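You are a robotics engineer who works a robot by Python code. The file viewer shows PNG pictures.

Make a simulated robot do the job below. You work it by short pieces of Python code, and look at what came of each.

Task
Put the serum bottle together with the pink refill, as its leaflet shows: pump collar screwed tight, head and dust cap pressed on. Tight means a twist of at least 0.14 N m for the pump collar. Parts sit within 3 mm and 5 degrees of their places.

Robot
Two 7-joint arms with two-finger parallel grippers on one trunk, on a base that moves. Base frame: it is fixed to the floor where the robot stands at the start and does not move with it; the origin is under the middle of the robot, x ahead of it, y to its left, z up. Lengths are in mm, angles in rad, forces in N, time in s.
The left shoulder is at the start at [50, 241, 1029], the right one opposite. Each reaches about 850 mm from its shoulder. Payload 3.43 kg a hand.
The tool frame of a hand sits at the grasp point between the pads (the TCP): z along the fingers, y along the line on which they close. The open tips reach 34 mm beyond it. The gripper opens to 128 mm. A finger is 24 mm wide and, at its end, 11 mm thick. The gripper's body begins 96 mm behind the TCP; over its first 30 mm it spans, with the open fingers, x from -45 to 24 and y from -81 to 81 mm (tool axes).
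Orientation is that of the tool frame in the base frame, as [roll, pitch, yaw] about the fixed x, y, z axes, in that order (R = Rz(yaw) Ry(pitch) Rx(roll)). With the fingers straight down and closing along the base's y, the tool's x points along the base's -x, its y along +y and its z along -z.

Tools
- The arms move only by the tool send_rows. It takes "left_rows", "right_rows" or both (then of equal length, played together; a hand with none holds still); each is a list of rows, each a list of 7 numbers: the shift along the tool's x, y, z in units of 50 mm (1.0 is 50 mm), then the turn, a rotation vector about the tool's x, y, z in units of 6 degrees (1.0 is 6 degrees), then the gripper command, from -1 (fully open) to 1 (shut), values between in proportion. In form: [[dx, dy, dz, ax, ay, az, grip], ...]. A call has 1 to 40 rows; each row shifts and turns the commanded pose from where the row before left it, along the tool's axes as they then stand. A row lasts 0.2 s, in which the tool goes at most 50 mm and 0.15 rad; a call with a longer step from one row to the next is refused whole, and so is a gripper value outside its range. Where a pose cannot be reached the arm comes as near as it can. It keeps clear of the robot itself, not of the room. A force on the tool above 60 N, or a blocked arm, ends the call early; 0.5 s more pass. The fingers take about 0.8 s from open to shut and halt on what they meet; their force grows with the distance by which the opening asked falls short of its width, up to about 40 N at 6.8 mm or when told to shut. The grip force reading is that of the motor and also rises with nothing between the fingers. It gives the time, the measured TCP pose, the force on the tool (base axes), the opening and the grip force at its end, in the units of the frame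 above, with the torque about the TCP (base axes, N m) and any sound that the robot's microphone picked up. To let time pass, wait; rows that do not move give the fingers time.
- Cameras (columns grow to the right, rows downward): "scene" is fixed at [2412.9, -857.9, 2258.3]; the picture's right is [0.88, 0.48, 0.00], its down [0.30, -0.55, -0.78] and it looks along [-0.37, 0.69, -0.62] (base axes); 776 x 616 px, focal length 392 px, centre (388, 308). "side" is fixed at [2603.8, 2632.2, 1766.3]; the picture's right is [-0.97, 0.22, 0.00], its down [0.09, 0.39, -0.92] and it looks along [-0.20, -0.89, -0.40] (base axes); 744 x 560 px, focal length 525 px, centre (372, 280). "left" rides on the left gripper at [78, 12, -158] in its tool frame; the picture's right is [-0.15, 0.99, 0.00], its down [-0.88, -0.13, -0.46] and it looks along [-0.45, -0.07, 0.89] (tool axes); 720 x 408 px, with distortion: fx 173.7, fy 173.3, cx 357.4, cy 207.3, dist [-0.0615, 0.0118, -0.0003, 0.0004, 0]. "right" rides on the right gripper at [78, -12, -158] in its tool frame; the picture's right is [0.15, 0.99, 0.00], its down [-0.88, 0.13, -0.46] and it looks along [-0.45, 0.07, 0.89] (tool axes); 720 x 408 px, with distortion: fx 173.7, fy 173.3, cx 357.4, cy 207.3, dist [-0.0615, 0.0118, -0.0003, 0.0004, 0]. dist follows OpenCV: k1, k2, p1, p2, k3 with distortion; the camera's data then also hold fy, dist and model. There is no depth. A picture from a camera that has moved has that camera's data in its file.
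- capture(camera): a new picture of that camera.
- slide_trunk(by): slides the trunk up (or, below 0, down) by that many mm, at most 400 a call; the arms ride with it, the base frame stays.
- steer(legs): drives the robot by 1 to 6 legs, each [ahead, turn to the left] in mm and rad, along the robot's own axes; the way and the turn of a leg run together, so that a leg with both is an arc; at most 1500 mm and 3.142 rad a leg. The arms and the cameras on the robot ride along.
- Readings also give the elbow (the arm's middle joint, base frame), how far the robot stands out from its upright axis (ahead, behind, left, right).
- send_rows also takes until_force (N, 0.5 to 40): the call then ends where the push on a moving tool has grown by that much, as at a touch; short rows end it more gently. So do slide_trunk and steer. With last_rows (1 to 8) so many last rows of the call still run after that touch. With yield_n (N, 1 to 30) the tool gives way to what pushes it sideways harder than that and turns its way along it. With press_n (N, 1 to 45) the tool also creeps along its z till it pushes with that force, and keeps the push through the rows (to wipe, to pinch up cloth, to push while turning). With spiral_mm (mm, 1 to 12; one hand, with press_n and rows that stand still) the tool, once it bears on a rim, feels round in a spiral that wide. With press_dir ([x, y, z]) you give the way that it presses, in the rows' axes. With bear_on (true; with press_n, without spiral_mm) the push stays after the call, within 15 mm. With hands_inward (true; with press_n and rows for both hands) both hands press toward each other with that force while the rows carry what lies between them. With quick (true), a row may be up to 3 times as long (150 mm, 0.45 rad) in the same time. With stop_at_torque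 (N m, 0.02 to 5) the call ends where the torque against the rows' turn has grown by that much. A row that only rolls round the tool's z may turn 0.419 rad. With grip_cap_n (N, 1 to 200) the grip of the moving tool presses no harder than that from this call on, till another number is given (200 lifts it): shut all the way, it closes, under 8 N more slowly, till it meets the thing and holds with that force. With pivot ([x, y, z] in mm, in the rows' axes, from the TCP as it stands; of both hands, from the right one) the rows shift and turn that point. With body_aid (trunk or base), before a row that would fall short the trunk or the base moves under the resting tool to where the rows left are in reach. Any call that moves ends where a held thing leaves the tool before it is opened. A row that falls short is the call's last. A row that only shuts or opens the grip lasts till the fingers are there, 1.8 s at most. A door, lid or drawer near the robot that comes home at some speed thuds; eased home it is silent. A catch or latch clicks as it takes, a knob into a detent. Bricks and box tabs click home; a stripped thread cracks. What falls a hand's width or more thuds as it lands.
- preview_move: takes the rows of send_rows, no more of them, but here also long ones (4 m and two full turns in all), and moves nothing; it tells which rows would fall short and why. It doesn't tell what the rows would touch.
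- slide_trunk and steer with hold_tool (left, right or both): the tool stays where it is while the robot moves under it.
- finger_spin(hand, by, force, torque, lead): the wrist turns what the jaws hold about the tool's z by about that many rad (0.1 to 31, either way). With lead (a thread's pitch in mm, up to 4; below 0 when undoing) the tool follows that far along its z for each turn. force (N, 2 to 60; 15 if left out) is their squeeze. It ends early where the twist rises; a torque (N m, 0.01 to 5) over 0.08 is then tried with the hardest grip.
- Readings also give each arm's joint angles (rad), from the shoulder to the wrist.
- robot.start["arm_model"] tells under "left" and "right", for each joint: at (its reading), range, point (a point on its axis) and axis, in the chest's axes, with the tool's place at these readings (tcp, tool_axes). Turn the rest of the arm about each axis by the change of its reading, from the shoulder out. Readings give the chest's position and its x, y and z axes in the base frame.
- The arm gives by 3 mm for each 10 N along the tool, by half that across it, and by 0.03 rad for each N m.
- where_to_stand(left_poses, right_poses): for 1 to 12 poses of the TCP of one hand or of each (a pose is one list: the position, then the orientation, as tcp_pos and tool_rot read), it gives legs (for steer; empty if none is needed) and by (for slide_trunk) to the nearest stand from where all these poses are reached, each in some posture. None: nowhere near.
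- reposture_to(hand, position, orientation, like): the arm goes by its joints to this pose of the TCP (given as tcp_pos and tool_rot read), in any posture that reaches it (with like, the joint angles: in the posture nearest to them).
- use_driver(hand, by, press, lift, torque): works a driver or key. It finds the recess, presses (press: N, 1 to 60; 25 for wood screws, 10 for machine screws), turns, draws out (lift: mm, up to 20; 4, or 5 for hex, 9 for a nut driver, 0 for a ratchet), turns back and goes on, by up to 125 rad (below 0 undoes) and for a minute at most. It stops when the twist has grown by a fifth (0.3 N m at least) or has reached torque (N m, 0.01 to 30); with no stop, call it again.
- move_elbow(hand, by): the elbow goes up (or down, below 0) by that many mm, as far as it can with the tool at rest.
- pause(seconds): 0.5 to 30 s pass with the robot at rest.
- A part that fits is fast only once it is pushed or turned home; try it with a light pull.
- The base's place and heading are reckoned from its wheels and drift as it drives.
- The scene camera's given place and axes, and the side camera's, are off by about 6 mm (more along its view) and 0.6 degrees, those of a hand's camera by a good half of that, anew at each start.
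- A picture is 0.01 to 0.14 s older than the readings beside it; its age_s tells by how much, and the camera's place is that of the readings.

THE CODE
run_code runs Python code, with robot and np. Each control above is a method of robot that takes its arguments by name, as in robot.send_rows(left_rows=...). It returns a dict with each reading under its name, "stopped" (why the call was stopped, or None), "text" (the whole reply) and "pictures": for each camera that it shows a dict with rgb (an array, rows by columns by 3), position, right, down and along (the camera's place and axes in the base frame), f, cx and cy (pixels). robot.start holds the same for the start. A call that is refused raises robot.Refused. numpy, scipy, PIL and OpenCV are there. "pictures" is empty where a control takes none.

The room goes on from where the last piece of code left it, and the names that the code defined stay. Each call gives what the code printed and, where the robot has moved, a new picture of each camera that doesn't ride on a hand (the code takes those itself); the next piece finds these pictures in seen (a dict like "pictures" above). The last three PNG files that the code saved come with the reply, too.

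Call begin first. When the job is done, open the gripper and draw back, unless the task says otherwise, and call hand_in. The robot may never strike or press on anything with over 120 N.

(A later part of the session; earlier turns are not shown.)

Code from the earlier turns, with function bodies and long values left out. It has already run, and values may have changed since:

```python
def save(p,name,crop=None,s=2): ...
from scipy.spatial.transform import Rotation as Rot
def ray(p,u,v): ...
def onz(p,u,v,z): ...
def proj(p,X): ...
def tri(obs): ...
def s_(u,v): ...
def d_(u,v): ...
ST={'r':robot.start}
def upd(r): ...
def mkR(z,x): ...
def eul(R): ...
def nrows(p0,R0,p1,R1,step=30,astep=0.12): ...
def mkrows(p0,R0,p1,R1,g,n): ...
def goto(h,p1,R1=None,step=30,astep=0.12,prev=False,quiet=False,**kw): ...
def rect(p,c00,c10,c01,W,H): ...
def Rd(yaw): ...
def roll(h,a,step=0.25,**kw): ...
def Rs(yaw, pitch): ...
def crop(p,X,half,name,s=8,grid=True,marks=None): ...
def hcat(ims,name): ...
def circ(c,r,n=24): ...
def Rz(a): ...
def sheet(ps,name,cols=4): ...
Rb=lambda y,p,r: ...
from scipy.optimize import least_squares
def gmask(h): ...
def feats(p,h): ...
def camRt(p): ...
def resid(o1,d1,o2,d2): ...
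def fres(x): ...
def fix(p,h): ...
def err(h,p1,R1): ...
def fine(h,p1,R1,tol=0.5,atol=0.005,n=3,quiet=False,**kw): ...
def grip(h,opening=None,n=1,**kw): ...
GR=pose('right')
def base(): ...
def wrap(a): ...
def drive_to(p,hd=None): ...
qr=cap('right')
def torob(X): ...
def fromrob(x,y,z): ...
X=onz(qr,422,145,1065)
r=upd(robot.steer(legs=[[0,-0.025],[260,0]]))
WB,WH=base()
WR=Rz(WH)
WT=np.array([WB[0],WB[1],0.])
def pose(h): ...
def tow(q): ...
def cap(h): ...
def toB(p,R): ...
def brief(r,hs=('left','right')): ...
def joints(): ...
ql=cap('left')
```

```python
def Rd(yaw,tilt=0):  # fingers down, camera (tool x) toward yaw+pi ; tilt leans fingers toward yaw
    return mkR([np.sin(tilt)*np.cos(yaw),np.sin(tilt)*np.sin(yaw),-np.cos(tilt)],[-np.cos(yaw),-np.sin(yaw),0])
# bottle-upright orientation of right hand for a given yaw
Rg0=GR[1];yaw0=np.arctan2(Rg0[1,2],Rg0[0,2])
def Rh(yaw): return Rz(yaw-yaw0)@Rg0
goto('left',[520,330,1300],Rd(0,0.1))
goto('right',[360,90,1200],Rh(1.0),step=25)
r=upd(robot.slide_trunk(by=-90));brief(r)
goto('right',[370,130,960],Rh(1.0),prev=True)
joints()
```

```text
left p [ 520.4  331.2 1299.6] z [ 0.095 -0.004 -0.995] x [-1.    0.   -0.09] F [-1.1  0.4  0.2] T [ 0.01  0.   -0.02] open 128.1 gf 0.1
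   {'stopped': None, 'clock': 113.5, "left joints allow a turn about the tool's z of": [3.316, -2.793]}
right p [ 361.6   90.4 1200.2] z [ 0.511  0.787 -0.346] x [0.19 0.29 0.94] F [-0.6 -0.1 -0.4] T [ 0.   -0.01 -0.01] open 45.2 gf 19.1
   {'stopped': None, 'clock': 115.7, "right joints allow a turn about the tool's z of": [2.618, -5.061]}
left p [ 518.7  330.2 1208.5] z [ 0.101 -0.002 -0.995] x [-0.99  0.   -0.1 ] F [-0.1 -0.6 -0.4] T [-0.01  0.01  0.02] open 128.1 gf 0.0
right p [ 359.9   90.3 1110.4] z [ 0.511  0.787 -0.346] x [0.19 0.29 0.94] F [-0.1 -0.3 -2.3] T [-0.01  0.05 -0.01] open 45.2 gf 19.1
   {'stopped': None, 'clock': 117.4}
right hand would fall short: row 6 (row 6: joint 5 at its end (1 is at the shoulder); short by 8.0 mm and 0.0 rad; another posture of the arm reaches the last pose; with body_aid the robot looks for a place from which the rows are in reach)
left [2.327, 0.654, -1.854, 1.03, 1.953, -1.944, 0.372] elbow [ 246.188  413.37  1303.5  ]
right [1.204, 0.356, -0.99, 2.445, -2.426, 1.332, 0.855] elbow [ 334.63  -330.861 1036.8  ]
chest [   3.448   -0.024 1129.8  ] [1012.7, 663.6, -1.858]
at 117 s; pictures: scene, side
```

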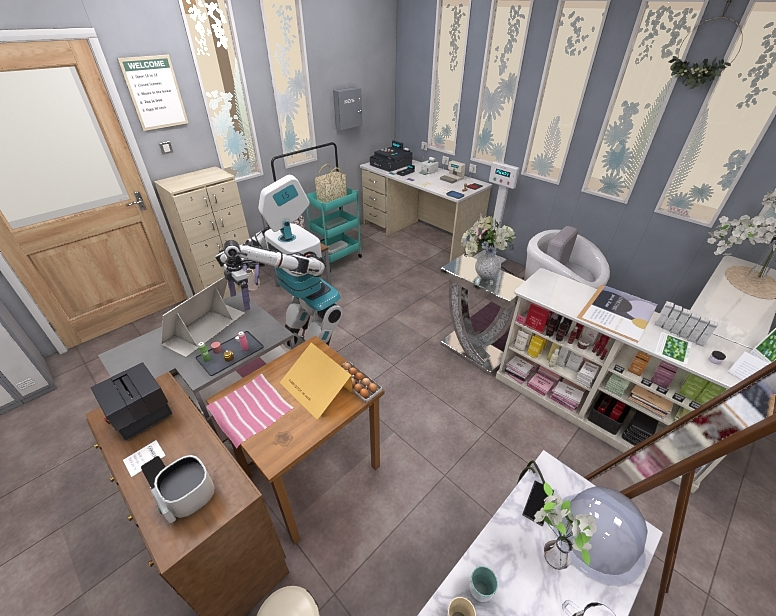

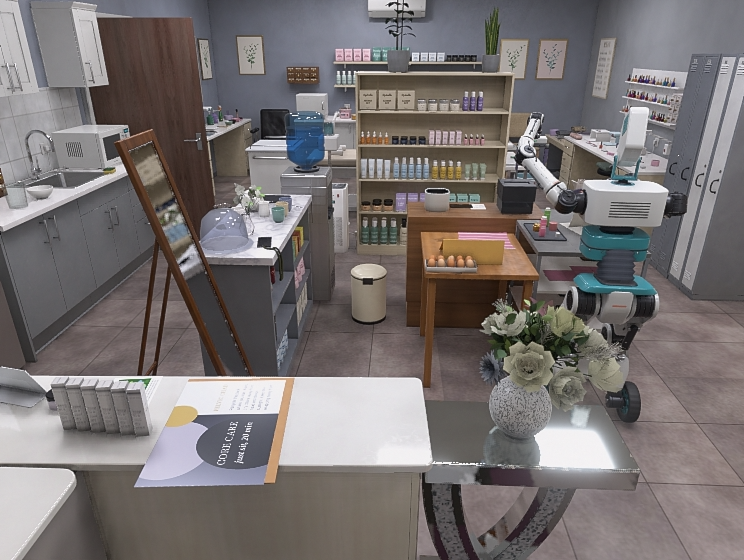

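```python
AM=robot.start['arm_model']
def fk(h,q,cz=None):
    m=AM[h];R=np.eye(3);t=np.zeros(3);pts=[]
    for i in range(7):
        p=np.array(m['point'][i]);a=np.array(m['axis'][i]);a=a/np.linalg.norm(a)
        pts.append(R@p+t)
        Ri=Rot.from_rotvec(a*(q[i]-m['at'][i])).as_matrix()
        t=t+R@(p-Ri@p);R=R@Ri
    c=WR.T@(np.array(ST['r']['chest position'])-WT)
    if cz: c[2]=cz
    return R@np.array(m['tcp'])+t+c,R@np.array(m['tool_axes']).T,np.array(pts)+c
for h in('left','right'):
    p,R,pts=fk(h,ST['r'][h+'_joint angles']);print(p-pose(h)[0],Rot.from_matrix(R@pose(h)[1].T).as_rotvec(),pts[3])
def ik(h,p,R,q0,q3=None,cz=None):
    rg=np.array(AM[h]['range'])
    def f(q):
        pp,RR,_=fk(h,q,cz);e=list((pp-p)/100)+list(Rot.from_matrix(RR@R.T).as_rotvec())
        if q3 is not None: e.append(q[2]-q3)
        return np.array(e+list(1e-3*(q-q0)))
    s=least_squares(f,np.array(q0,float));return s.x,np.linalg.norm(s.fun[:6]),(np.minimum(s.x-rg[:,0],rg[:,1]-s.x)).min()
q0=np.array(ST['r']['right_joint angles'])
for cz in (1130,1050,980):
  for yaw in (0.7,1.0,1.3):
    for q3 in(-0.6,-1.0,-1.4,-1.8):
        q,e,m=ik('right',np.array([370,150,856.]),Rh(yaw),q0,q3,cz)
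        pts=fk('right',q,cz)[2];print(cz,yaw,q3,np.round(q,2),round(e,3),round(m,2),'elb',np.round(pts[3]),'wr',np.round(pts[5]))
```

```text
[0.881 0.2   1.513] [ 0.     0.001 -0.   ] [ 244.703  414.525 1302.551]
[ 1.925  0.433 -0.817] [-0.001  0.002  0.001] [ 334.036 -333.483 1033.683]
1130 0.7 -0.6 [-0.87 -0.79 -0.6   2.06 -2.94  0.71 -1.31] 0.0 -0.39 elb [-96. -13. 981.] wr [200.   7. 937.]
1130 0.7 -1.0 [-0.06 -0.01 -1.    2.07 -3.54  0.86  0.33] 0.0 -0.68 elb [  45. -222.  820.] wr [201.   7. 937.]
1130 0.7 -1.4 [ 0.44  0.19 -1.4   2.07 -3.57  1.09  0.94] 0.0 -0.71 elb [ 189. -281.  853.] wr [201.   7. 937.]
1130 0.7 -1.8 [ 0.93  0.18 -1.8   2.07 -3.48  1.28  1.43] 0.0 -0.62 elb [ 298. -277.  942.] wr [201.   7. 937.]
1130 1.0 -0.6 [-0.27 -0.25 -0.6   2.08 -2.81  0.95 -0.7 ] 0.0 0.05 elb [  -9. -153.  839.] wr [250. -37. 937.]
1130 1.0 -1.0 [ 0.19  0.2  -1.    2.08 -3.    0.79  0.15] 0.0 -0.14 elb [ 121. -286.  830.] wr [250. -37. 937.]
1130 1.0 -1.4 [ 0.61  0.36 -1.4   2.08 -3.22  0.77  0.8 ] 0.0 -0.36 elb [ 227. -332.  889.] wr [250. -37. 937.]
1130 1.0 -1.8 [ 1.04  0.35 -1.8   2.08 -3.38  0.84  1.37] 0.0 -0.52 elb [ 308. -329.  975.] wr [250. -37. 937.]
1130 1.3 -0.6 [ 0.04 -0.03 -0.6   1.98 -2.38  1.06 -0.72] 0.0 0.37 elb [  81. -220.  821.] wr [311. -64. 937.]
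1130 1.3 -1.0 [ 0.39  0.32 -1.    1.98 -2.37  0.7  -0.25] 0.0 0.5 elb [ 178. -321.  857.] wr [311. -64. 937.]
1130 1.3 -1.4 [ 0.77  0.45 -1.4   1.98 -2.6   0.45  0.31] 0.0 0.26 elb [ 255. -359.  925.] wr [311. -64. 937.]
1130 1.3 -1.8 [ 1.14  0.44 -1.8   1.98 -3.19  0.36  1.19] 0.0 -0.33 elb [ 314. -356. 1006.] wr [311. -64. 937.]
1050 0.7 -0.6 [-0.66 -0.69 -0.71  2.22 -3.11  0.95 -0.96] 0.115 -0.29 elb [-77. -34. 858.] wr [216. -13. 923.]
1050 0.7 -1.0 [-0.   -0.14 -1.    2.21 -3.49  1.13  0.19] 0.0 -0.63 elb [  63. -180.  746.] wr [201.   7. 937.]
1050 0.7 -1.4 [ 0.66  0.12 -1.4   2.21 -3.38  1.35  0.94] 0.0 -0.52 elb [ 247. -260.  808.] wr [201.   7. 937.]
1050 0.7 -1.8 [ 1.26  0.11 -1.8   2.21 -3.2   1.44  1.55] 0.0 -0.33 elb [ 347. -255.  950.] wr [201.   7. 937.]
1050 1.0 -0.6 [-0.33 -0.55 -0.6   2.23 -2.98  1.25 -0.81] 0.0 -0.15 elb [-15. -70. 800.] wr [250. -37. 937.]
1050 1.0 -1.0 [ 0.35  0.14 -1.    2.23 -2.96  1.06  0.25] 0.0 -0.09 elb [ 170. -268.  763.] wr [250. -37. 937.]
1050 1.0 -1.4 [ 0.85  0.33 -1.4   2.23 -3.04  0.98  0.87] 0.0 -0.18 elb [ 280. -324.  854.] wr [250. -37. 937.]
1050 1.0 -1.8 [ 1.32  0.32 -1.8   2.23 -3.15  0.96  1.44] 0.0 -0.29 elb [ 344. -320.  972.] wr [250. -37. 937.]
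1050 1.3 -0.6 [ 0.16 -0.1  -0.6   2.12 -2.46  1.26 -0.51] 0.0 0.3 elb [ 119. -199.  749.] wr [311. -64. 937.]
1050 1.3 -1.0 [ 0.58  0.31 -1.    2.12 -2.39  0.86  0.01] 0.0 0.39 elb [ 226. -319.  804.] wr [311. -64. 937.]
1050 1.3 -1.4 [ 0.98  0.46 -1.4   2.12 -2.55  0.59  0.5 ] 0.0 0.32 elb [ 294. -361.  894.] wr [311. -64. 937.]
1050 1.3 -1.8 [ 1.39  0.45 -1.8   2.12 -2.98  0.44  1.22] 0.0 -0.12 elb [ 336. -358.  994.] wr [311. -64. 937.]
980 0.7 -0.6 [-0.27 -0.61 -0.76  2.3  -3.24  1.3  -0.54] 0.178 -0.38 elb [  1. -52. 739.] wr [232. -24. 930.]
980 0.7 -1.0 [ 0.12 -0.3  -1.    2.28 -3.48  1.38  0.13] 0.0 -0.61 elb [  98. -134.  692.] wr [201.   7. 937.]
980 0.7 -1.4 [ 0.99  0.06 -1.4   2.28 -3.13  1.55  1.08] 0.0 -0.27 elb [ 316. -241.  813.] wr [201.   7. 937.]
980 0.7 -1.8 [ 1.68  0.04 -1.8   2.28 -2.87  1.45  1.79] 0.0 -0.01 elb [ 363. -235. 1011.] wr [201.   7. 937.]
980 1.0 -0.6 [-0.21 -0.7  -0.63  2.29 -3.08  1.49 -0.76] 0.037 -0.29 elb [ 20. -33. 752.] wr [258. -42. 935.]
980 1.0 -1.0 [ 0.59  0.09 -1.    2.3  -2.87  1.27  0.4 ] 0.0 -0.0 elb [ 236. -253.  729.] wr [250. -37. 937.]
980 1.0 -1.4 [ 1.14  0.3  -1.4   2.3  -2.85  1.1   1.02] 0.0 0.01 elb [ 329. -315.  856.] wr [250. -37. 937.]
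980 1.0 -1.8 [ 1.65  0.29 -1.8   2.29 -2.93  0.97  1.59] 0.0 -0.07 elb [ 355. -311. 1000.] wr [250. -37. 937.]
980 1.3 -0.6 [ 0.34 -0.15 -0.6   2.19 -2.47  1.42 -0.31] 0.0 0.25 elb [ 171. -182.  699.] wr [311. -64. 937.]
980 1.3 -1.0 [ 0.8   0.3  -1.    2.19 -2.34  0.97  0.21] 0.0 0.33 elb [ 276. -316.  777.] wr [311. -64. 937.]
980 1.3 -1.4 [ 1.22  0.45 -1.4   2.19 -2.43  0.66  0.65] 0.0 0.33 elb [ 325. -359.  886.] wr [311. -64. 937.]
980 1.3 -1.8 [ 1.65  0.44 -1.8   2.19 -2.8   0.45  1.3 ] 0.0 0.06 elb [ 341. -356.  998.] wr [311. -64. 937.]
at 117 s; pictures: none, as the robot has not moved
```

```python
goto('right',[365,150,1080],Rh(1.35),step=20);joints()
goto('right',[370,160,880],Rh(1.35),prev=True)
goto('right',[370,160,980],Rh(1.35),step=20);joints()
ql=cap('left');save(ql,'l.png')
```

```text
right p [ 366.4  149.  1079.6] z [ 0.204  0.917 -0.344] x [0.07 0.34 0.94] F [ 0.2 -0.1 -1.8] T [0.   0.02 0.  ] open 45.2 gf 19.1
   {'stopped': None, 'clock': 118.6, "right joints allow a turn about the tool's z of": [3.142, -4.712]}
left [2.327, 0.654, -1.854, 1.028, 1.953, -1.944, 0.372] elbow [ 246.188  413.37  1303.5  ]
right [1.155, 0.353, -1.063, 2.176, -2.115, 0.911, 0.37] elbow [ 326.539 -332.417 1020.   ]
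chest [   3.572   -0.092 1129.7  ] [1012.7, 663.6, -1.858]
every row is in reach
right p [369.4 161.7 980.1] z [ 0.206  0.916 -0.344] x [0.08 0.34 0.94] F [-0.1  0.3 -0.9] T [ 0.02 -0.04  0.01] open 45.2 gf 19.1
   {'stopped': None, 'clock': 120.2, "right joints allow a turn about the tool's z of": [2.793, -4.189]}
left [2.328, 0.649, -1.852, 1.019, 1.953, -1.95, 0.368] elbow [ 247.422  415.194 1301.3  ]
right [0.951, 0.377, -1.208, 2.121, -2.307, 0.744, 0.278] elbow [ 296.886 -338.986  961.4  ]
chest [   3.601   -0.188 1126.8  ] [1012.7, 663.6, -1.858]
at 120 s; pictures: scene, side, l.png
```

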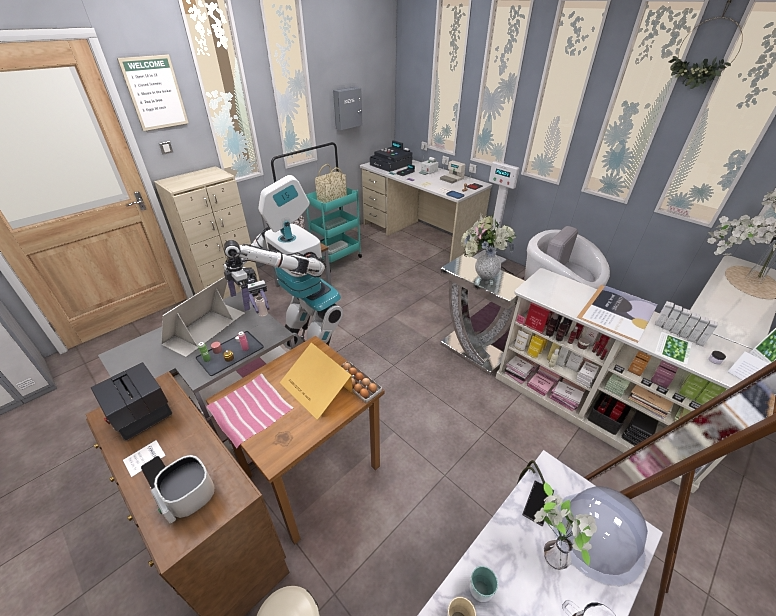

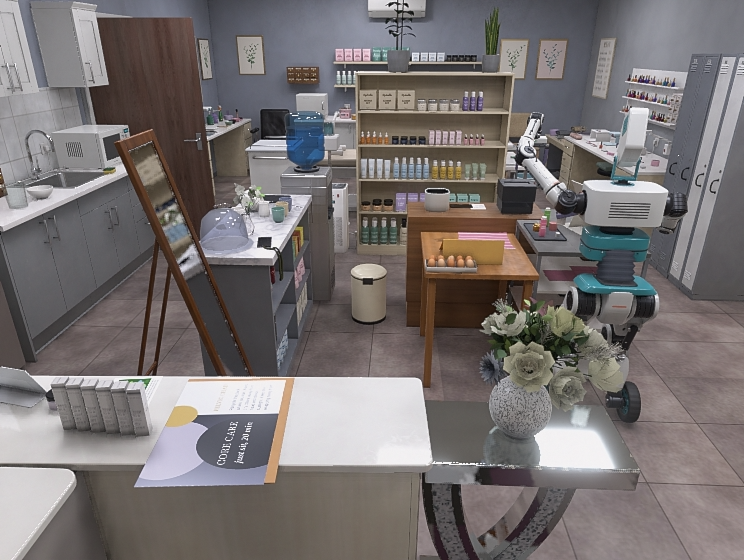

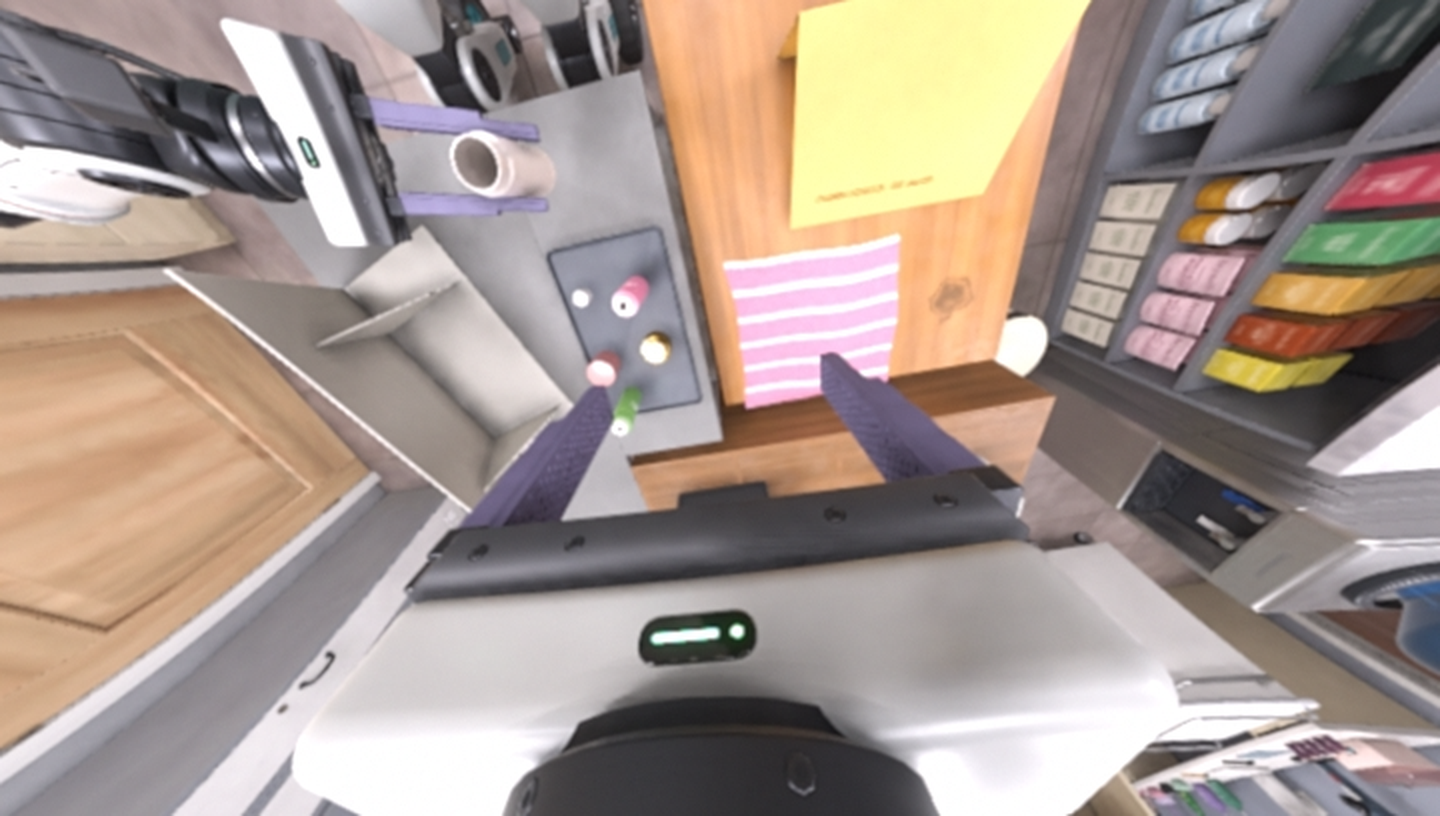

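```python
fine('right',[372,165,868],Rh(1.35),step=15);joints()
p,R=pose('right')
r=goto('right',p-[0,0,18],R,step=1.0,until_force=3)
r=upd(robot.pause(seconds=0.6));brief(r,('right',))
qr=cap('right');save(qr,'r.png')
```

```text
err [-0.009 -0.665  0.2  ] [ 0.002  0.004 -0.001]
right p [372.  165.7 867.8] z [ 0.206  0.916 -0.345] x [0.07 0.34 0.94] F [ 0.1  0.7 -1.4] T [ 0.02 -0.01  0.01] open 45.2 gf 19.1
   {'stopped': None, 'clock': 123.4, "right joints allow a turn about the tool's z of": [2.443, -3.84]}
left [2.328, 0.651, -1.854, 1.023, 1.953, -1.948, 0.37] elbow [ 244.174  412.775 1303.5  ]
right [0.763, 0.394, -1.335, 1.95, -2.41, 0.503, 0.115] elbow [ 258.163 -340.622  920.1  ]
chest [   2.912    0.026 1129.6  ] [1012.7, 663.6, -1.858]
right p [371.1 165.4 856.2] z [ 0.21   0.914 -0.346] x [0.08 0.34 0.94] F [-0.1  0.2  1. ] T [ 0.06 -0.    0.02] open 45.2 gf 18.6
   {'stopped': "stopped in row 17 (right hand): the force on the tool changed by as much as was asked; the commanded pose now lies on the row's line, as far along as the tool got", 'clock': 127.3, "right joints allow a turn about the tool's z of": [2.443, -3.665], 'stopped in row 17 (right hand)': "the force on the tool changed by as much as was asked; the commanded pose now lies on the row's line, as far along as the tool got"}
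right p [371.2 165.4 856.2] z [ 0.21   0.914 -0.346] x [0.08 0.34 0.94] F [-0.4  0.4  0.8] T [0.04 0.   0.  ] open 45.2 gf 18.9
   {'stopped': None, 'clock': 127.9}
at 128 s; pictures: scene, side, r.png
```

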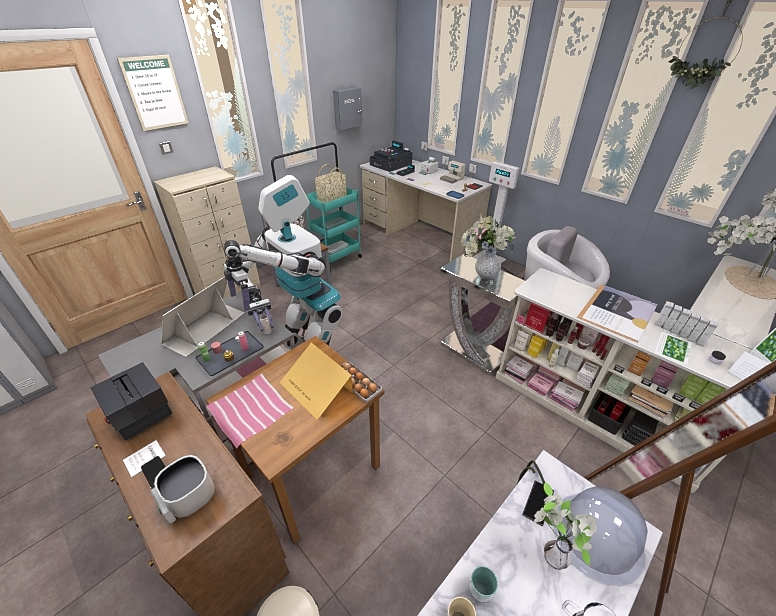

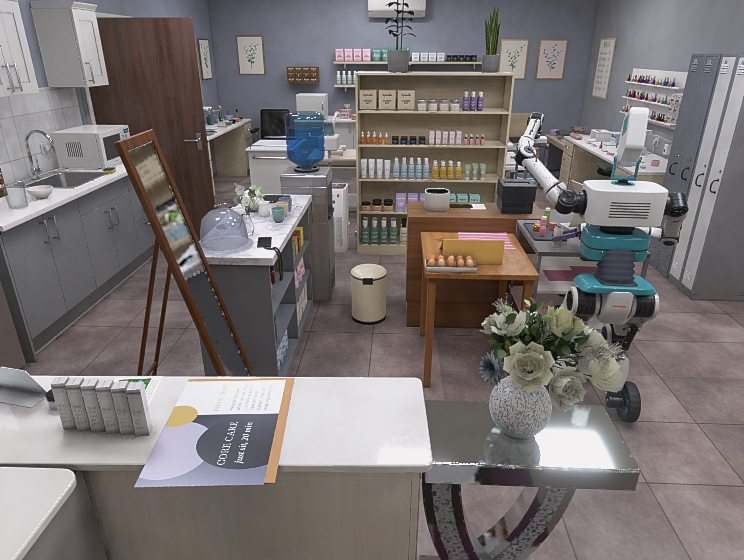

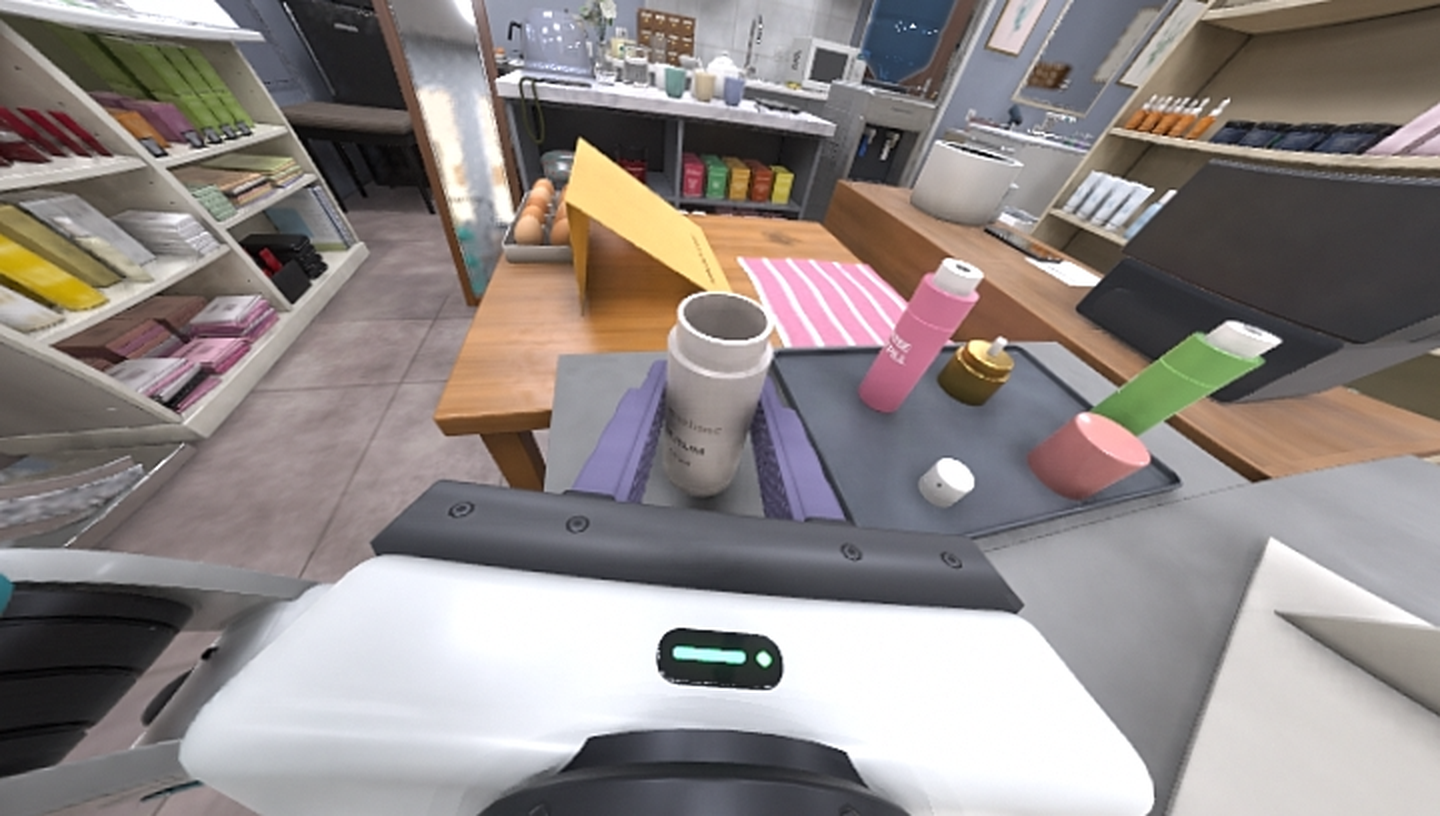

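```python
QR=qr
goto('left',[540,230,1060],Rd(0,0.0));qa=cap('left');joints()
goto('left',[580,200,1000],Rd(0,0.0));qb=cap('left');joints()
crop(QR,(500,190),90,'a.png',7);crop(qa,[570,180,850],70,'b.png',8);crop(qb,[570,180,850],80,'c.png',7)
```

```text
left p [ 541.1  230.1 1062.4] z [-0.     0.003 -1.   ] x [-1. -0.  0.] F [0.3 1.  1.1] T [-0.01 -0.   -0.02] open 128.1 gf 0.1
   {'stopped': None, 'clock': 129.8, "left joints allow a turn about the tool's z of": [3.665, -2.443]}
left [2.091, 0.576, -1.892, 1.269, 1.984, -1.679, 0.648] elbow [ 291.092  393.371 1256.4  ]
right [0.744, 0.396, -1.347, 1.929, -2.426, 0.475, 0.108] elbow [ 256.136 -344.349  915.3  ]
chest [   2.788    0.094 1129.8  ] [1012.7, 663.6, -1.858]
left p [578.  199.2 998.8] z [ 0.002  0.001 -1.   ] x [-1. -0. -0.] F [ 1.3 -0.2 -0.4] T [0.   0.   0.01] open 128.1 gf 0.1
   {'stopped': None, 'clock': 130.8, "left joints allow a turn about the tool's z of": [3.665, -2.618]}
left [1.936, 0.45, -1.89, 1.124, 1.929, -1.58, 0.625] elbow [ 324.126  356.727 1226.2  ]
right [0.744, 0.396, -1.347, 1.929, -2.426, 0.475, 0.108] elbow [ 256.136 -344.349  915.3  ]
chest [   2.692    0.065 1129.7  ] [1012.7, 663.6, -1.858]
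a.png origin 410 100 scale 7
b.png origin 265 108 scale 8
c.png origin 264 86 scale 7
at 131 s; pictures: scene, side, a.png, b.png, c.png
```

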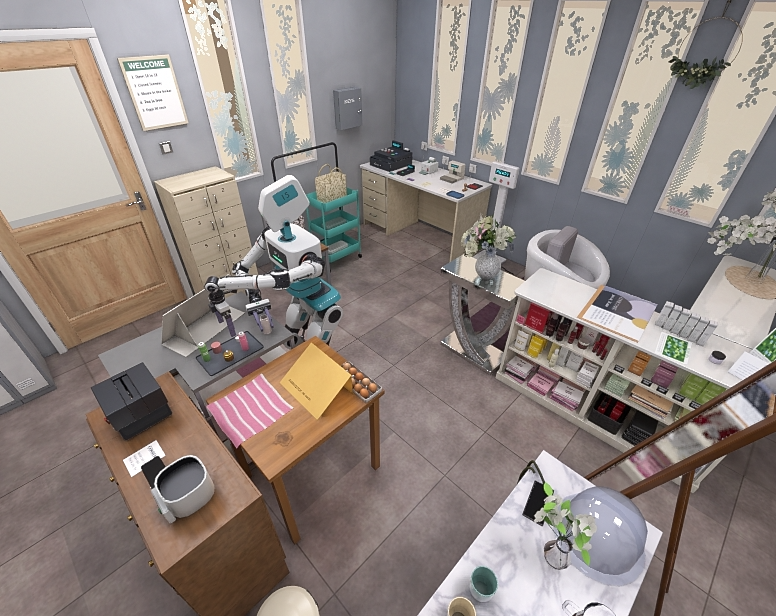

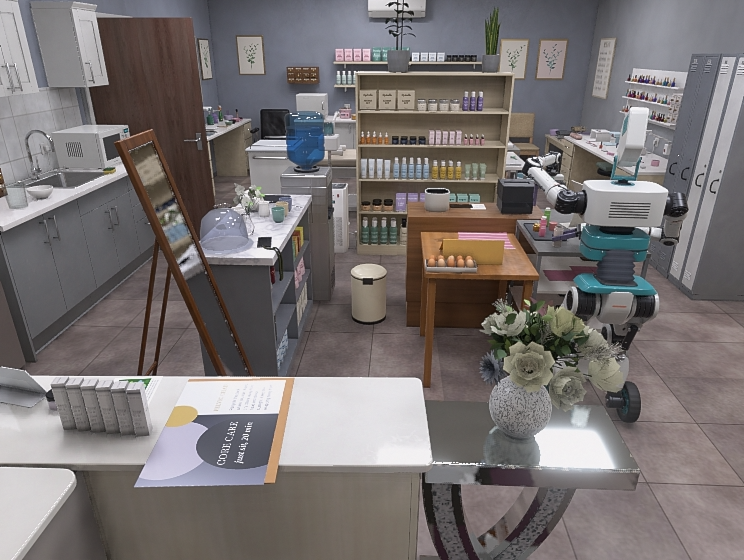

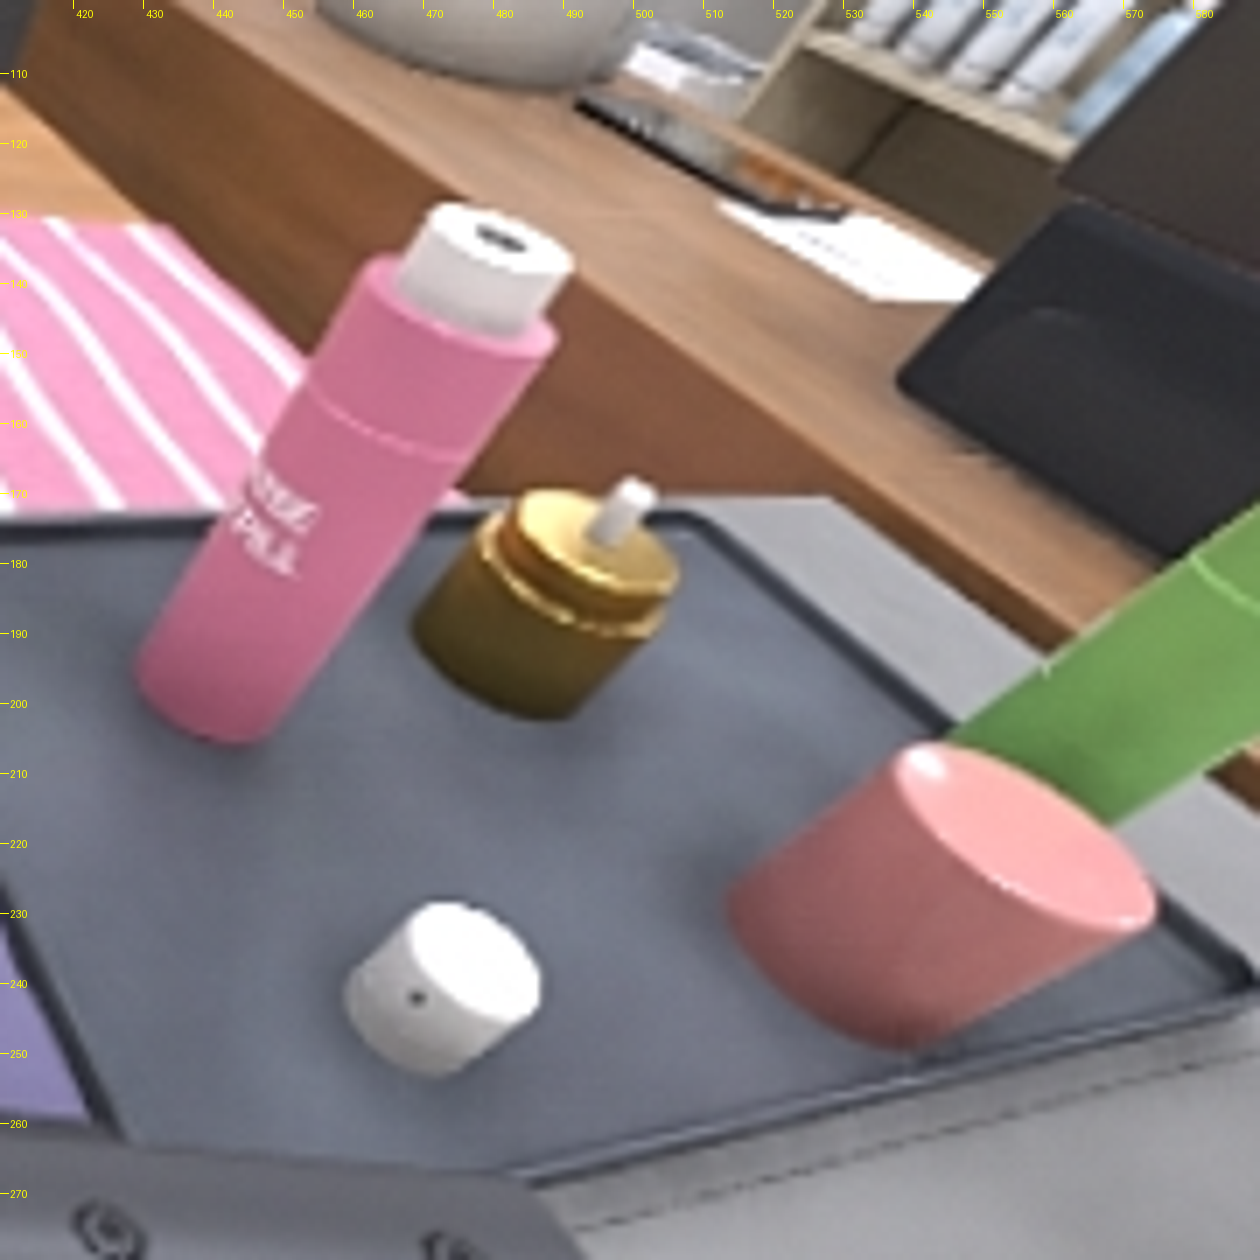

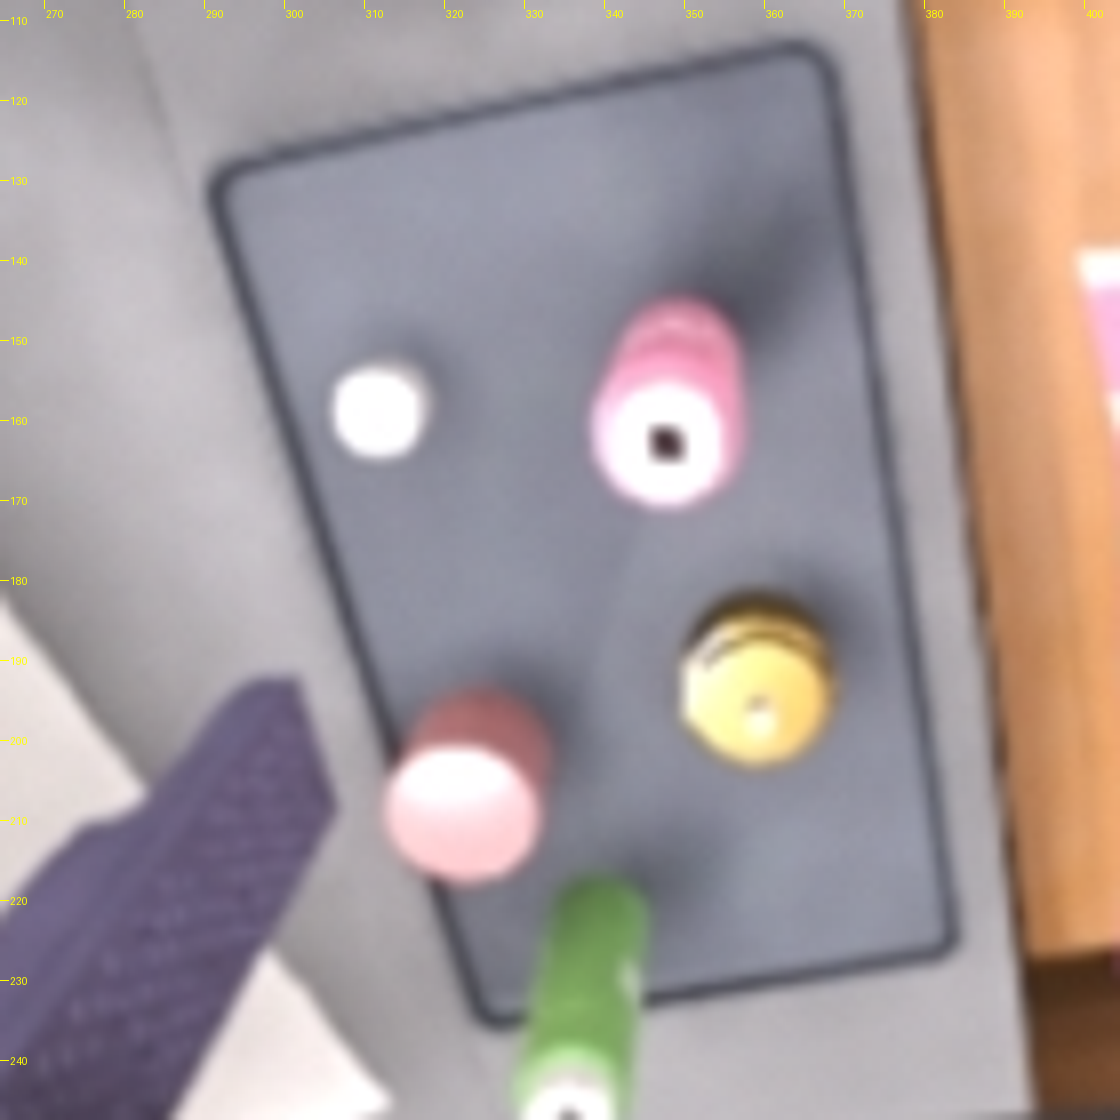

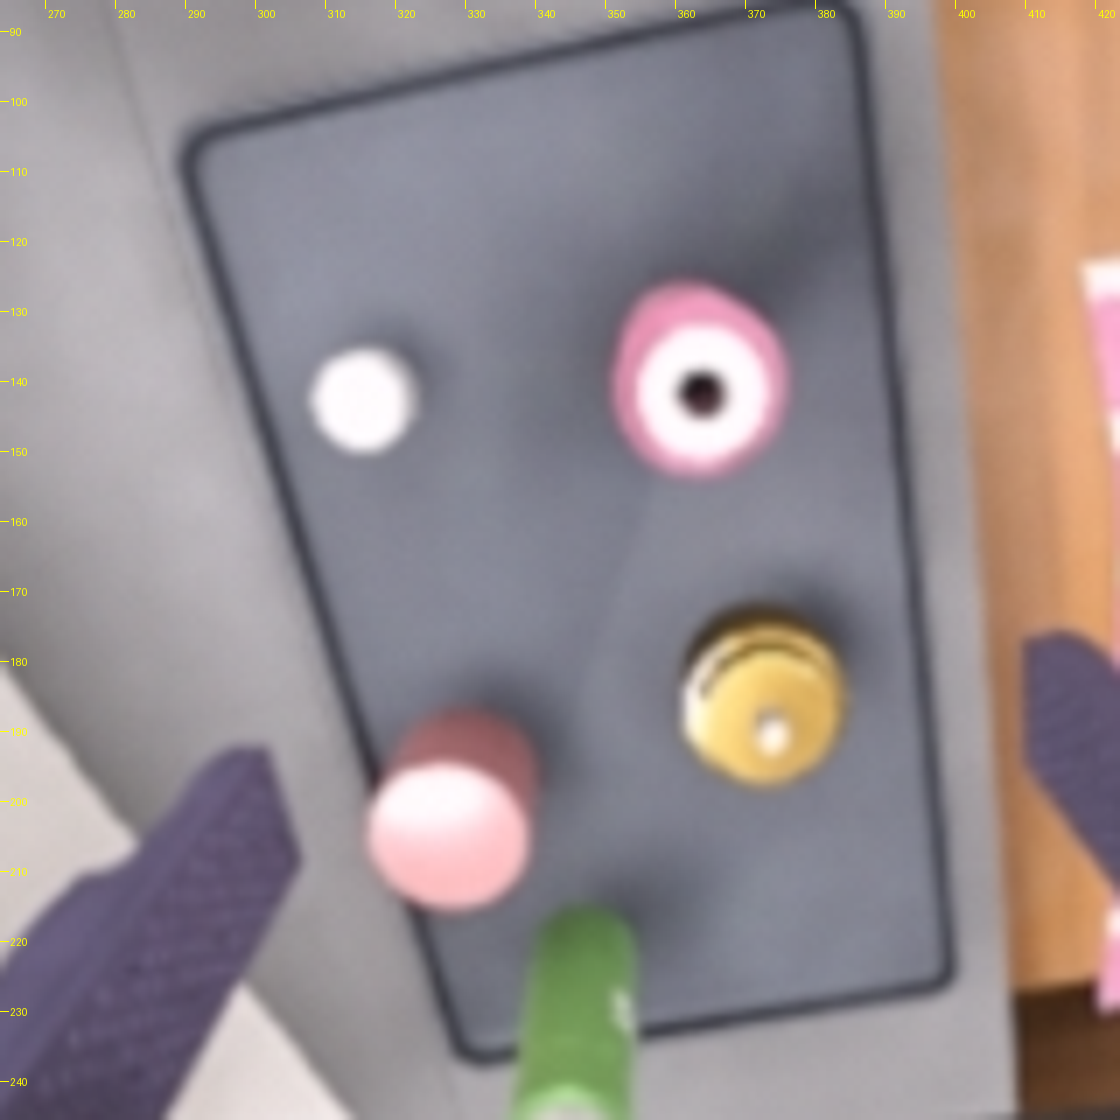

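```python
A_=lambda x,y:(QR,410+x/7-.5,100+y/7-.5)
B_=lambda x,y:(qa,265+x/8-.5,108+y/8-.5)
C_=lambda x,y:(qb,264+x/7-.5,86+y/7-.5)
PT={}
for n,o in {'pink':[A_(500,238),B_(666,443),C_(702,393)],'stem':[A_(636,491),B_(760,717),C_(772,735)],'head':[A_(474,961),B_(378,414),C_(362,401)],'cap':[A_(1025,836),B_(462,814),C_(448,836)],'collartop':[A_(599,540),B_(758,700),C_(768,712)]}.items():
    X,e=tri(o);PT[n]=X;print(n,X,e,tri(o[1:])[0])
def zr(obs,c):
    # height at which pixel ray passes closest to vertical axis c, and the distance
    o,d=ray(*obs);t=((c[:2]-o[:2])@d[:2])/(d[:2]@d[:2]);X=o+t*d;return X[2],np.linalg.norm(X[:2]-c[:2])
def zfront(obs,c,r):
    o,d=ray(*obs);a=d[:2]@d[:2];w=o[:2]-c[:2];b=w@d[:2];cc=w@w-r*r;t=(-b-np.sqrt(b*b-a*cc))/a;return (o+t*d)[2]
print('pink neck',zr(A_(428,215),PT['pink']),zr(A_(572,265),PT['pink']))
print('pink shoulder',zr(A_(366,268),PT['pink']),zr(A_(556,338),PT['pink']))
print('pink bottom',zr(A_(135,675),PT['pink']),zr(A_(272,732),PT['pink']))
print('collar top',zr(A_(519,508),PT['stem']),zr(A_(679,574),PT['stem']))
print('collar shoulder',zr(A_(478,545),PT['stem']),zr(A_(660,625),PT['stem']))
print('collar bottom',zr(A_(411,628),PT['stem']),zr(A_(575,712),PT['stem']))
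print('head top',zr(A_(410,920),PT['head']),zr(A_(540,1000),PT['head']))
print('head bot',zr(A_(345,990),PT['head']),zr(A_(465,1066),PT['head']))
print('cap top',zr(A_(897,757),PT['cap']),zr(A_(1153,918),PT['cap']))
print('cap bot',zr(A_(728,895),PT['cap']),zr(A_(930,1045),PT['cap']))
def cyl(c,r,z0,z1): return np.r_[circ([c[0],c[1],z0],r),circ([c[0],c[1],z1],r)]
```

```text
pink [525.962 216.718 917.458] [0.7, 0.3, 0.6] [525.246 217.038 920.345]
stem [620.747 226.261 858.863] [1.0, 0.7, 0.5] [620.579 226.67  858.408]
head [525.525 130.352 825.015] [1.3, 0.3, 1.2] [523.628 134.091 837.65 ]
cap [643.341 131.159 848.754] [2.0, 0.6, 1.5] [633.192 137.442 868.975]
collartop [620.543 225.988 845.047] [1.8, 0.3, 1.6] [614.92  226.557 857.538]
pink neck (np.float64(916.7489069231484), np.float64(11.440437200721608)) (np.float64(918.0384659598811), np.float64(12.773693796623405))
pink shoulder (np.float64(904.999494888452), np.float64(15.998223983509817)) (np.float64(906.7890473872123), np.float64(17.497574277022032))
pink bottom (np.float64(801.414358009974), np.float64(14.317413979671144)) (np.float64(806.7850513392681), np.float64(18.48367961594234))
collar top (np.float64(842.9544890451785), np.float64(16.553588424040242)) (np.float64(847.9872475973464), np.float64(19.621394882486115))
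collar shoulder (np.float64(829.9443331827104), np.float64(18.708386316873646)) (np.float64(835.8221050803605), np.float64(24.256515279118))
collar bottom (np.float64(801.1146782472708), np.float64(18.995759338152123)) (np.float64(805.9026840826735), np.float64(24.315171014971334))
head top (np.float64(823.455523394077), np.float64(10.829144590772211)) (np.float64(828.9929251325314), np.float64(12.572357593066748))
head bot (np.float64(800.0987489102474), np.float64(9.730683866691352)) (np.float64(806.876288721967), np.float64(13.654521385141713))
cap top (np.float64(848.0352479451918), np.float64(21.91604016602181)) (np.float64(851.8741915889564), np.float64(23.24105790677104))
cap bot (np.float64(801.3754091699276), np.float64(20.464525821916148)) (np.float64(806.0479909707592), np.float64(24.081736933471998))
at 131 s; pictures: none, as the robot has not moved
```

```python
R0d=Rd(0,0)
grip('left',55)
pk=PT['pink'].copy()
goto('left',[pk[0],pk[1],985],R0d,step=20)
goto('left',[372,165,1065],R0d,prev=True)
fine('left',[pk[0],pk[1],943],R0d,step=8)
q1=cap('left');q2=cap('right')
def tips(q,h='L',half=None):
    p,R=q[h];w=ST['r'][('left' if h=='L' else 'right')+'_opening']/2
    return np.array([p+R@np.array([x,y,34.]) for x in(-12,-6,0,6,12) for y in(-w,w)])
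mk=np.r_[circ(pk,12),circ([pk[0],pk[1],906],16),tips(q1)]
hcat([crop(q1,pk,45,None,8,marks=mk),crop(q2,pk,45,None,8,marks=mk)],'a.png')
```

```text
left p [580.4 199.  999.1] z [ 0.004  0.001 -1.   ] x [-1.  0. -0.] F [-0.3  0.3 -1. ] T [-0.01 -0.    0.01] open 55.1 gf 0.1
   {'stopped': None, 'clock': 132.2, "left joints allow a turn about the tool's z of": [3.665, -2.618]}
left p [525.4 218.  984.5] z [ 0.003 -0.002 -1.   ] x [-1. -0. -0.] F [-0.5  0.8  0.2] T [0. 0. 0.] open 55.1 gf 0.0
   {'stopped': None, 'clock': 133.3, "left joints allow a turn about the tool's z of": [3.665, -2.443]}
every row is in reach
err [ 0.186  0.108 -0.2  ] [ 0.006  0.    -0.   ]
left p [525.8 216.6 943.2] z [ 0.    -0.006 -1.   ] x [-1. -0.  0.] F [-0.2  0.5  0.2] T [0. 0. 0.] open 55.1 gf 0.1
   {'stopped': None, 'clock': 136.5, "left joints allow a turn about the tool's z of": [3.665, -2.443]}
at 137 s; pictures: scene, side, a.png
```

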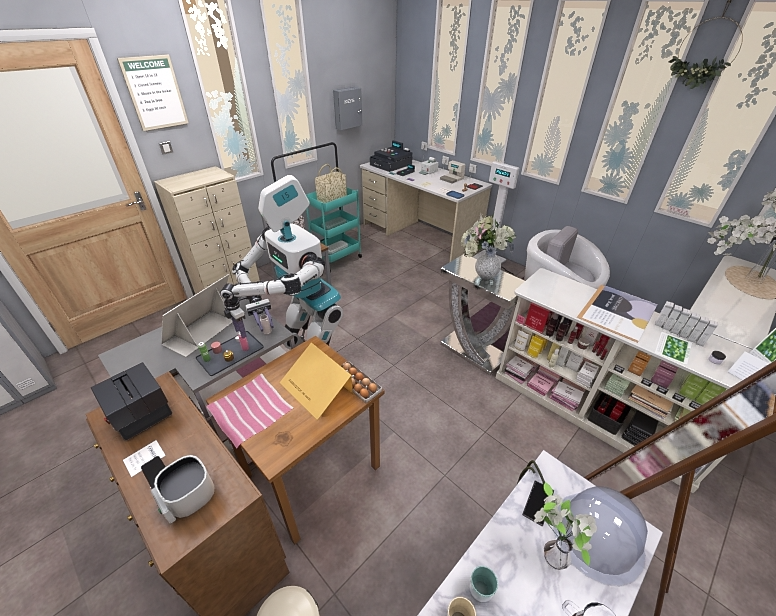

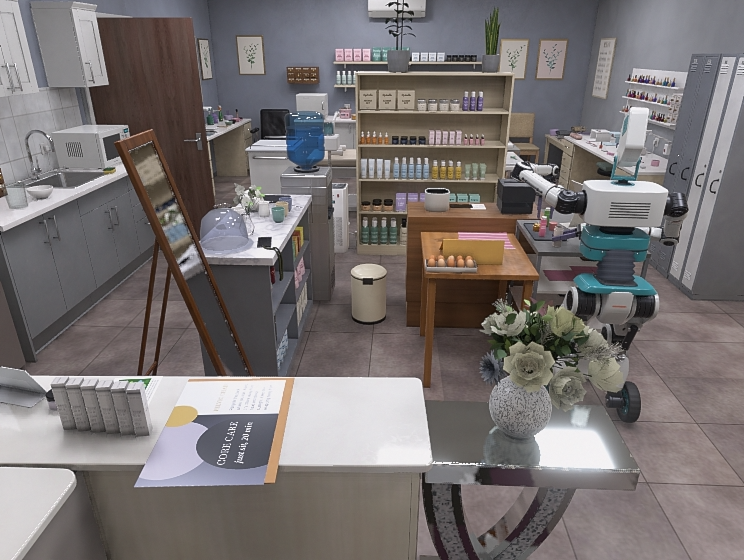

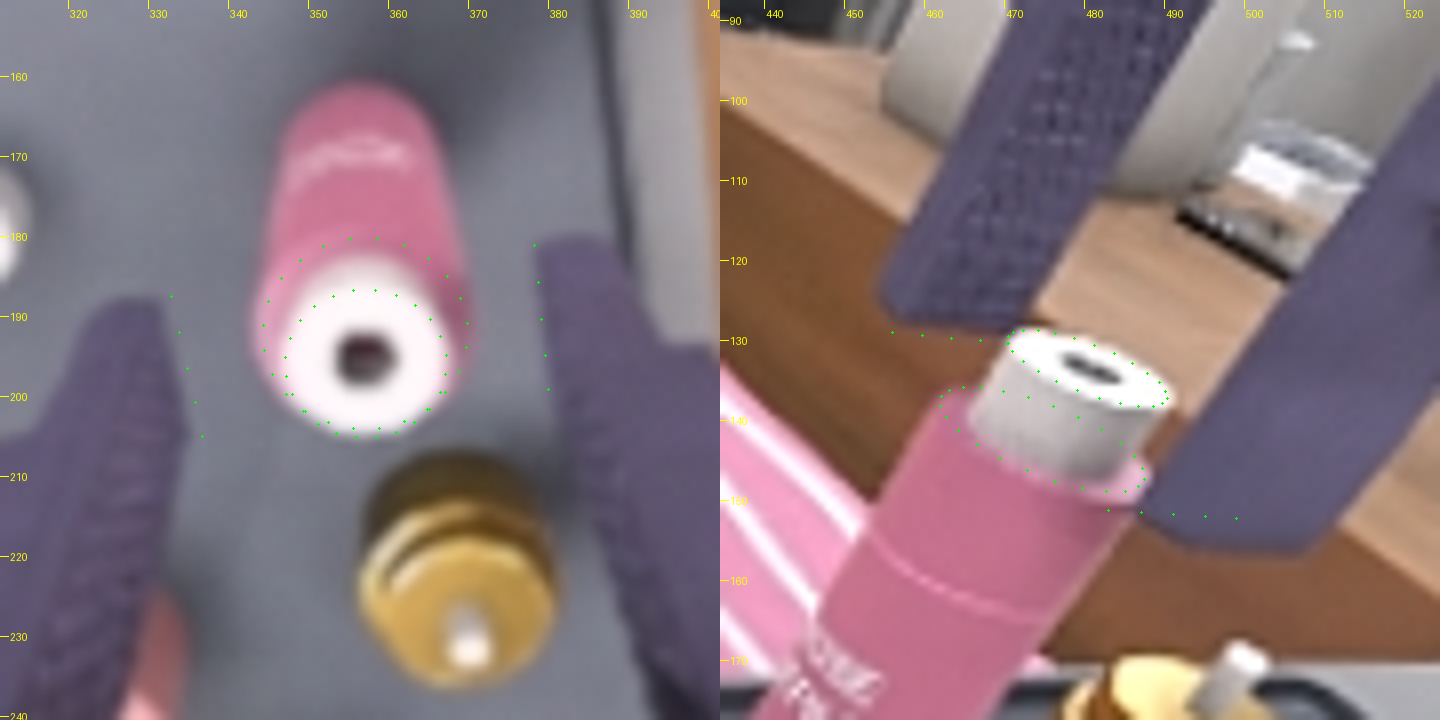

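```python
goto('left',[pk[0],pk[1],942],R0d)
grip('left',34)
grip('left',None,grip_cap_n=15)
GP=pose('left')
goto('left',GP[0]+[0,0,20],GP[1],step=5)
q1=cap('left');q2=cap('right')
goto('left',[pk[0],pk[1],1075],R0d,step=20)
grip('right',56);qs=cap('right')
grip('right',None,grip_cap_n=25);qt=cap('right')
pp=q1['L'][0];c=np.array([pp[0],pp[1],pp[2]-GP[0][2]+917.5])
mk=np.r_[circ(c,12),circ(c-[0,0,11.5],16),circ(c-[0,0,114],16),tips(q1)]
hcat([crop(q1,c-[0,0,30],55,None,6,marks=mk),crop(q2,c-[0,0,50],55,None,6,marks=mk)],'a.png')
pr=qt['R'][0];c=np.array([pr[0],pr[1],912.]);mk=np.r_[circ(c,19),circ(c,17)]
hcat([crop(q,c,35,None,7,marks=mk) for q in(QR,qs,qt)],'b.png')
```

```text
left p [526.6 216.3 941.7] z [-0.001  0.004 -1.   ] x [-1.  0.  0.] F [ 0.5 -0.6  0.8] T [-0.04 -0.01  0.02] open 55.1 gf 0.1
   {'stopped': None, 'clock': 137.2, "left joints allow a turn about the tool's z of": [3.665, -2.443]}
left p [526.5 216.3 941.7] z [-0.001  0.004 -1.   ] x [-1.  0.  0.] F [ 0.3 -0.7  0. ] T [-0.02 -0.03 -0.01] open 34.2 gf 0.0
   {'stopped': None, 'clock': 137.9, "left joints allow a turn about the tool's z of": [3.665, -2.443]}
left p [526.6 216.3 941.8] z [-0.001  0.002 -1.   ] x [-1.  0.  0.] F [ 0.8 -0.9  1. ] T [-0.01  0.05  0.01] open 23.4 gf 12.1
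   {'stopped': None, 'clock': 139.6, "left joints allow a turn about the tool's z of": [3.665, -2.443]}
left p [526.3 215.7 963.4] z [-0.001  0.002 -1.   ] x [-1.  0.  0.] F [-0.4  0.3 -0.9] T [ 0.    0.   -0.02] open 23.4 gf 11.8
   {'stopped': None, 'clock': 140.9, "left joints allow a turn about the tool's z of": [3.665, -2.443]}
left p [ 525.3  218.  1074.1] z [-0.002 -0.001 -1.   ] x [-1. -0.  0.] F [ 0.5  0.5 -0.4] T [ 0.01 -0.05 -0.02] open 23.4 gf 11.4
   {'stopped': None, 'clock': 143.1, "left joints allow a turn about the tool's z of": [3.665, -2.443]}
right p [371.4 165.5 856.2] z [ 0.212  0.914 -0.345] x [0.08 0.34 0.94] F [ 0.3 -0.3  0.3] T [-0.01 -0.   -0.01] open 56.4 gf 0.0
   {'stopped': None, 'clock': 144.5, "right joints allow a turn about the tool's z of": [2.443, -3.665]}
right p [371.4 165.5 856.1] z [ 0.212  0.914 -0.345] x [0.08 0.34 0.94] F [ 0.2 -0.3 -0.9] T [0.01 0.   0.  ] open 45.3 gf 23.9
   {'stopped': None, 'clock': 145.8, "right joints allow a turn about the tool's z of": [2.443, -3.665]}
at 146 s; pictures: scene, side, a.png, b.png
```

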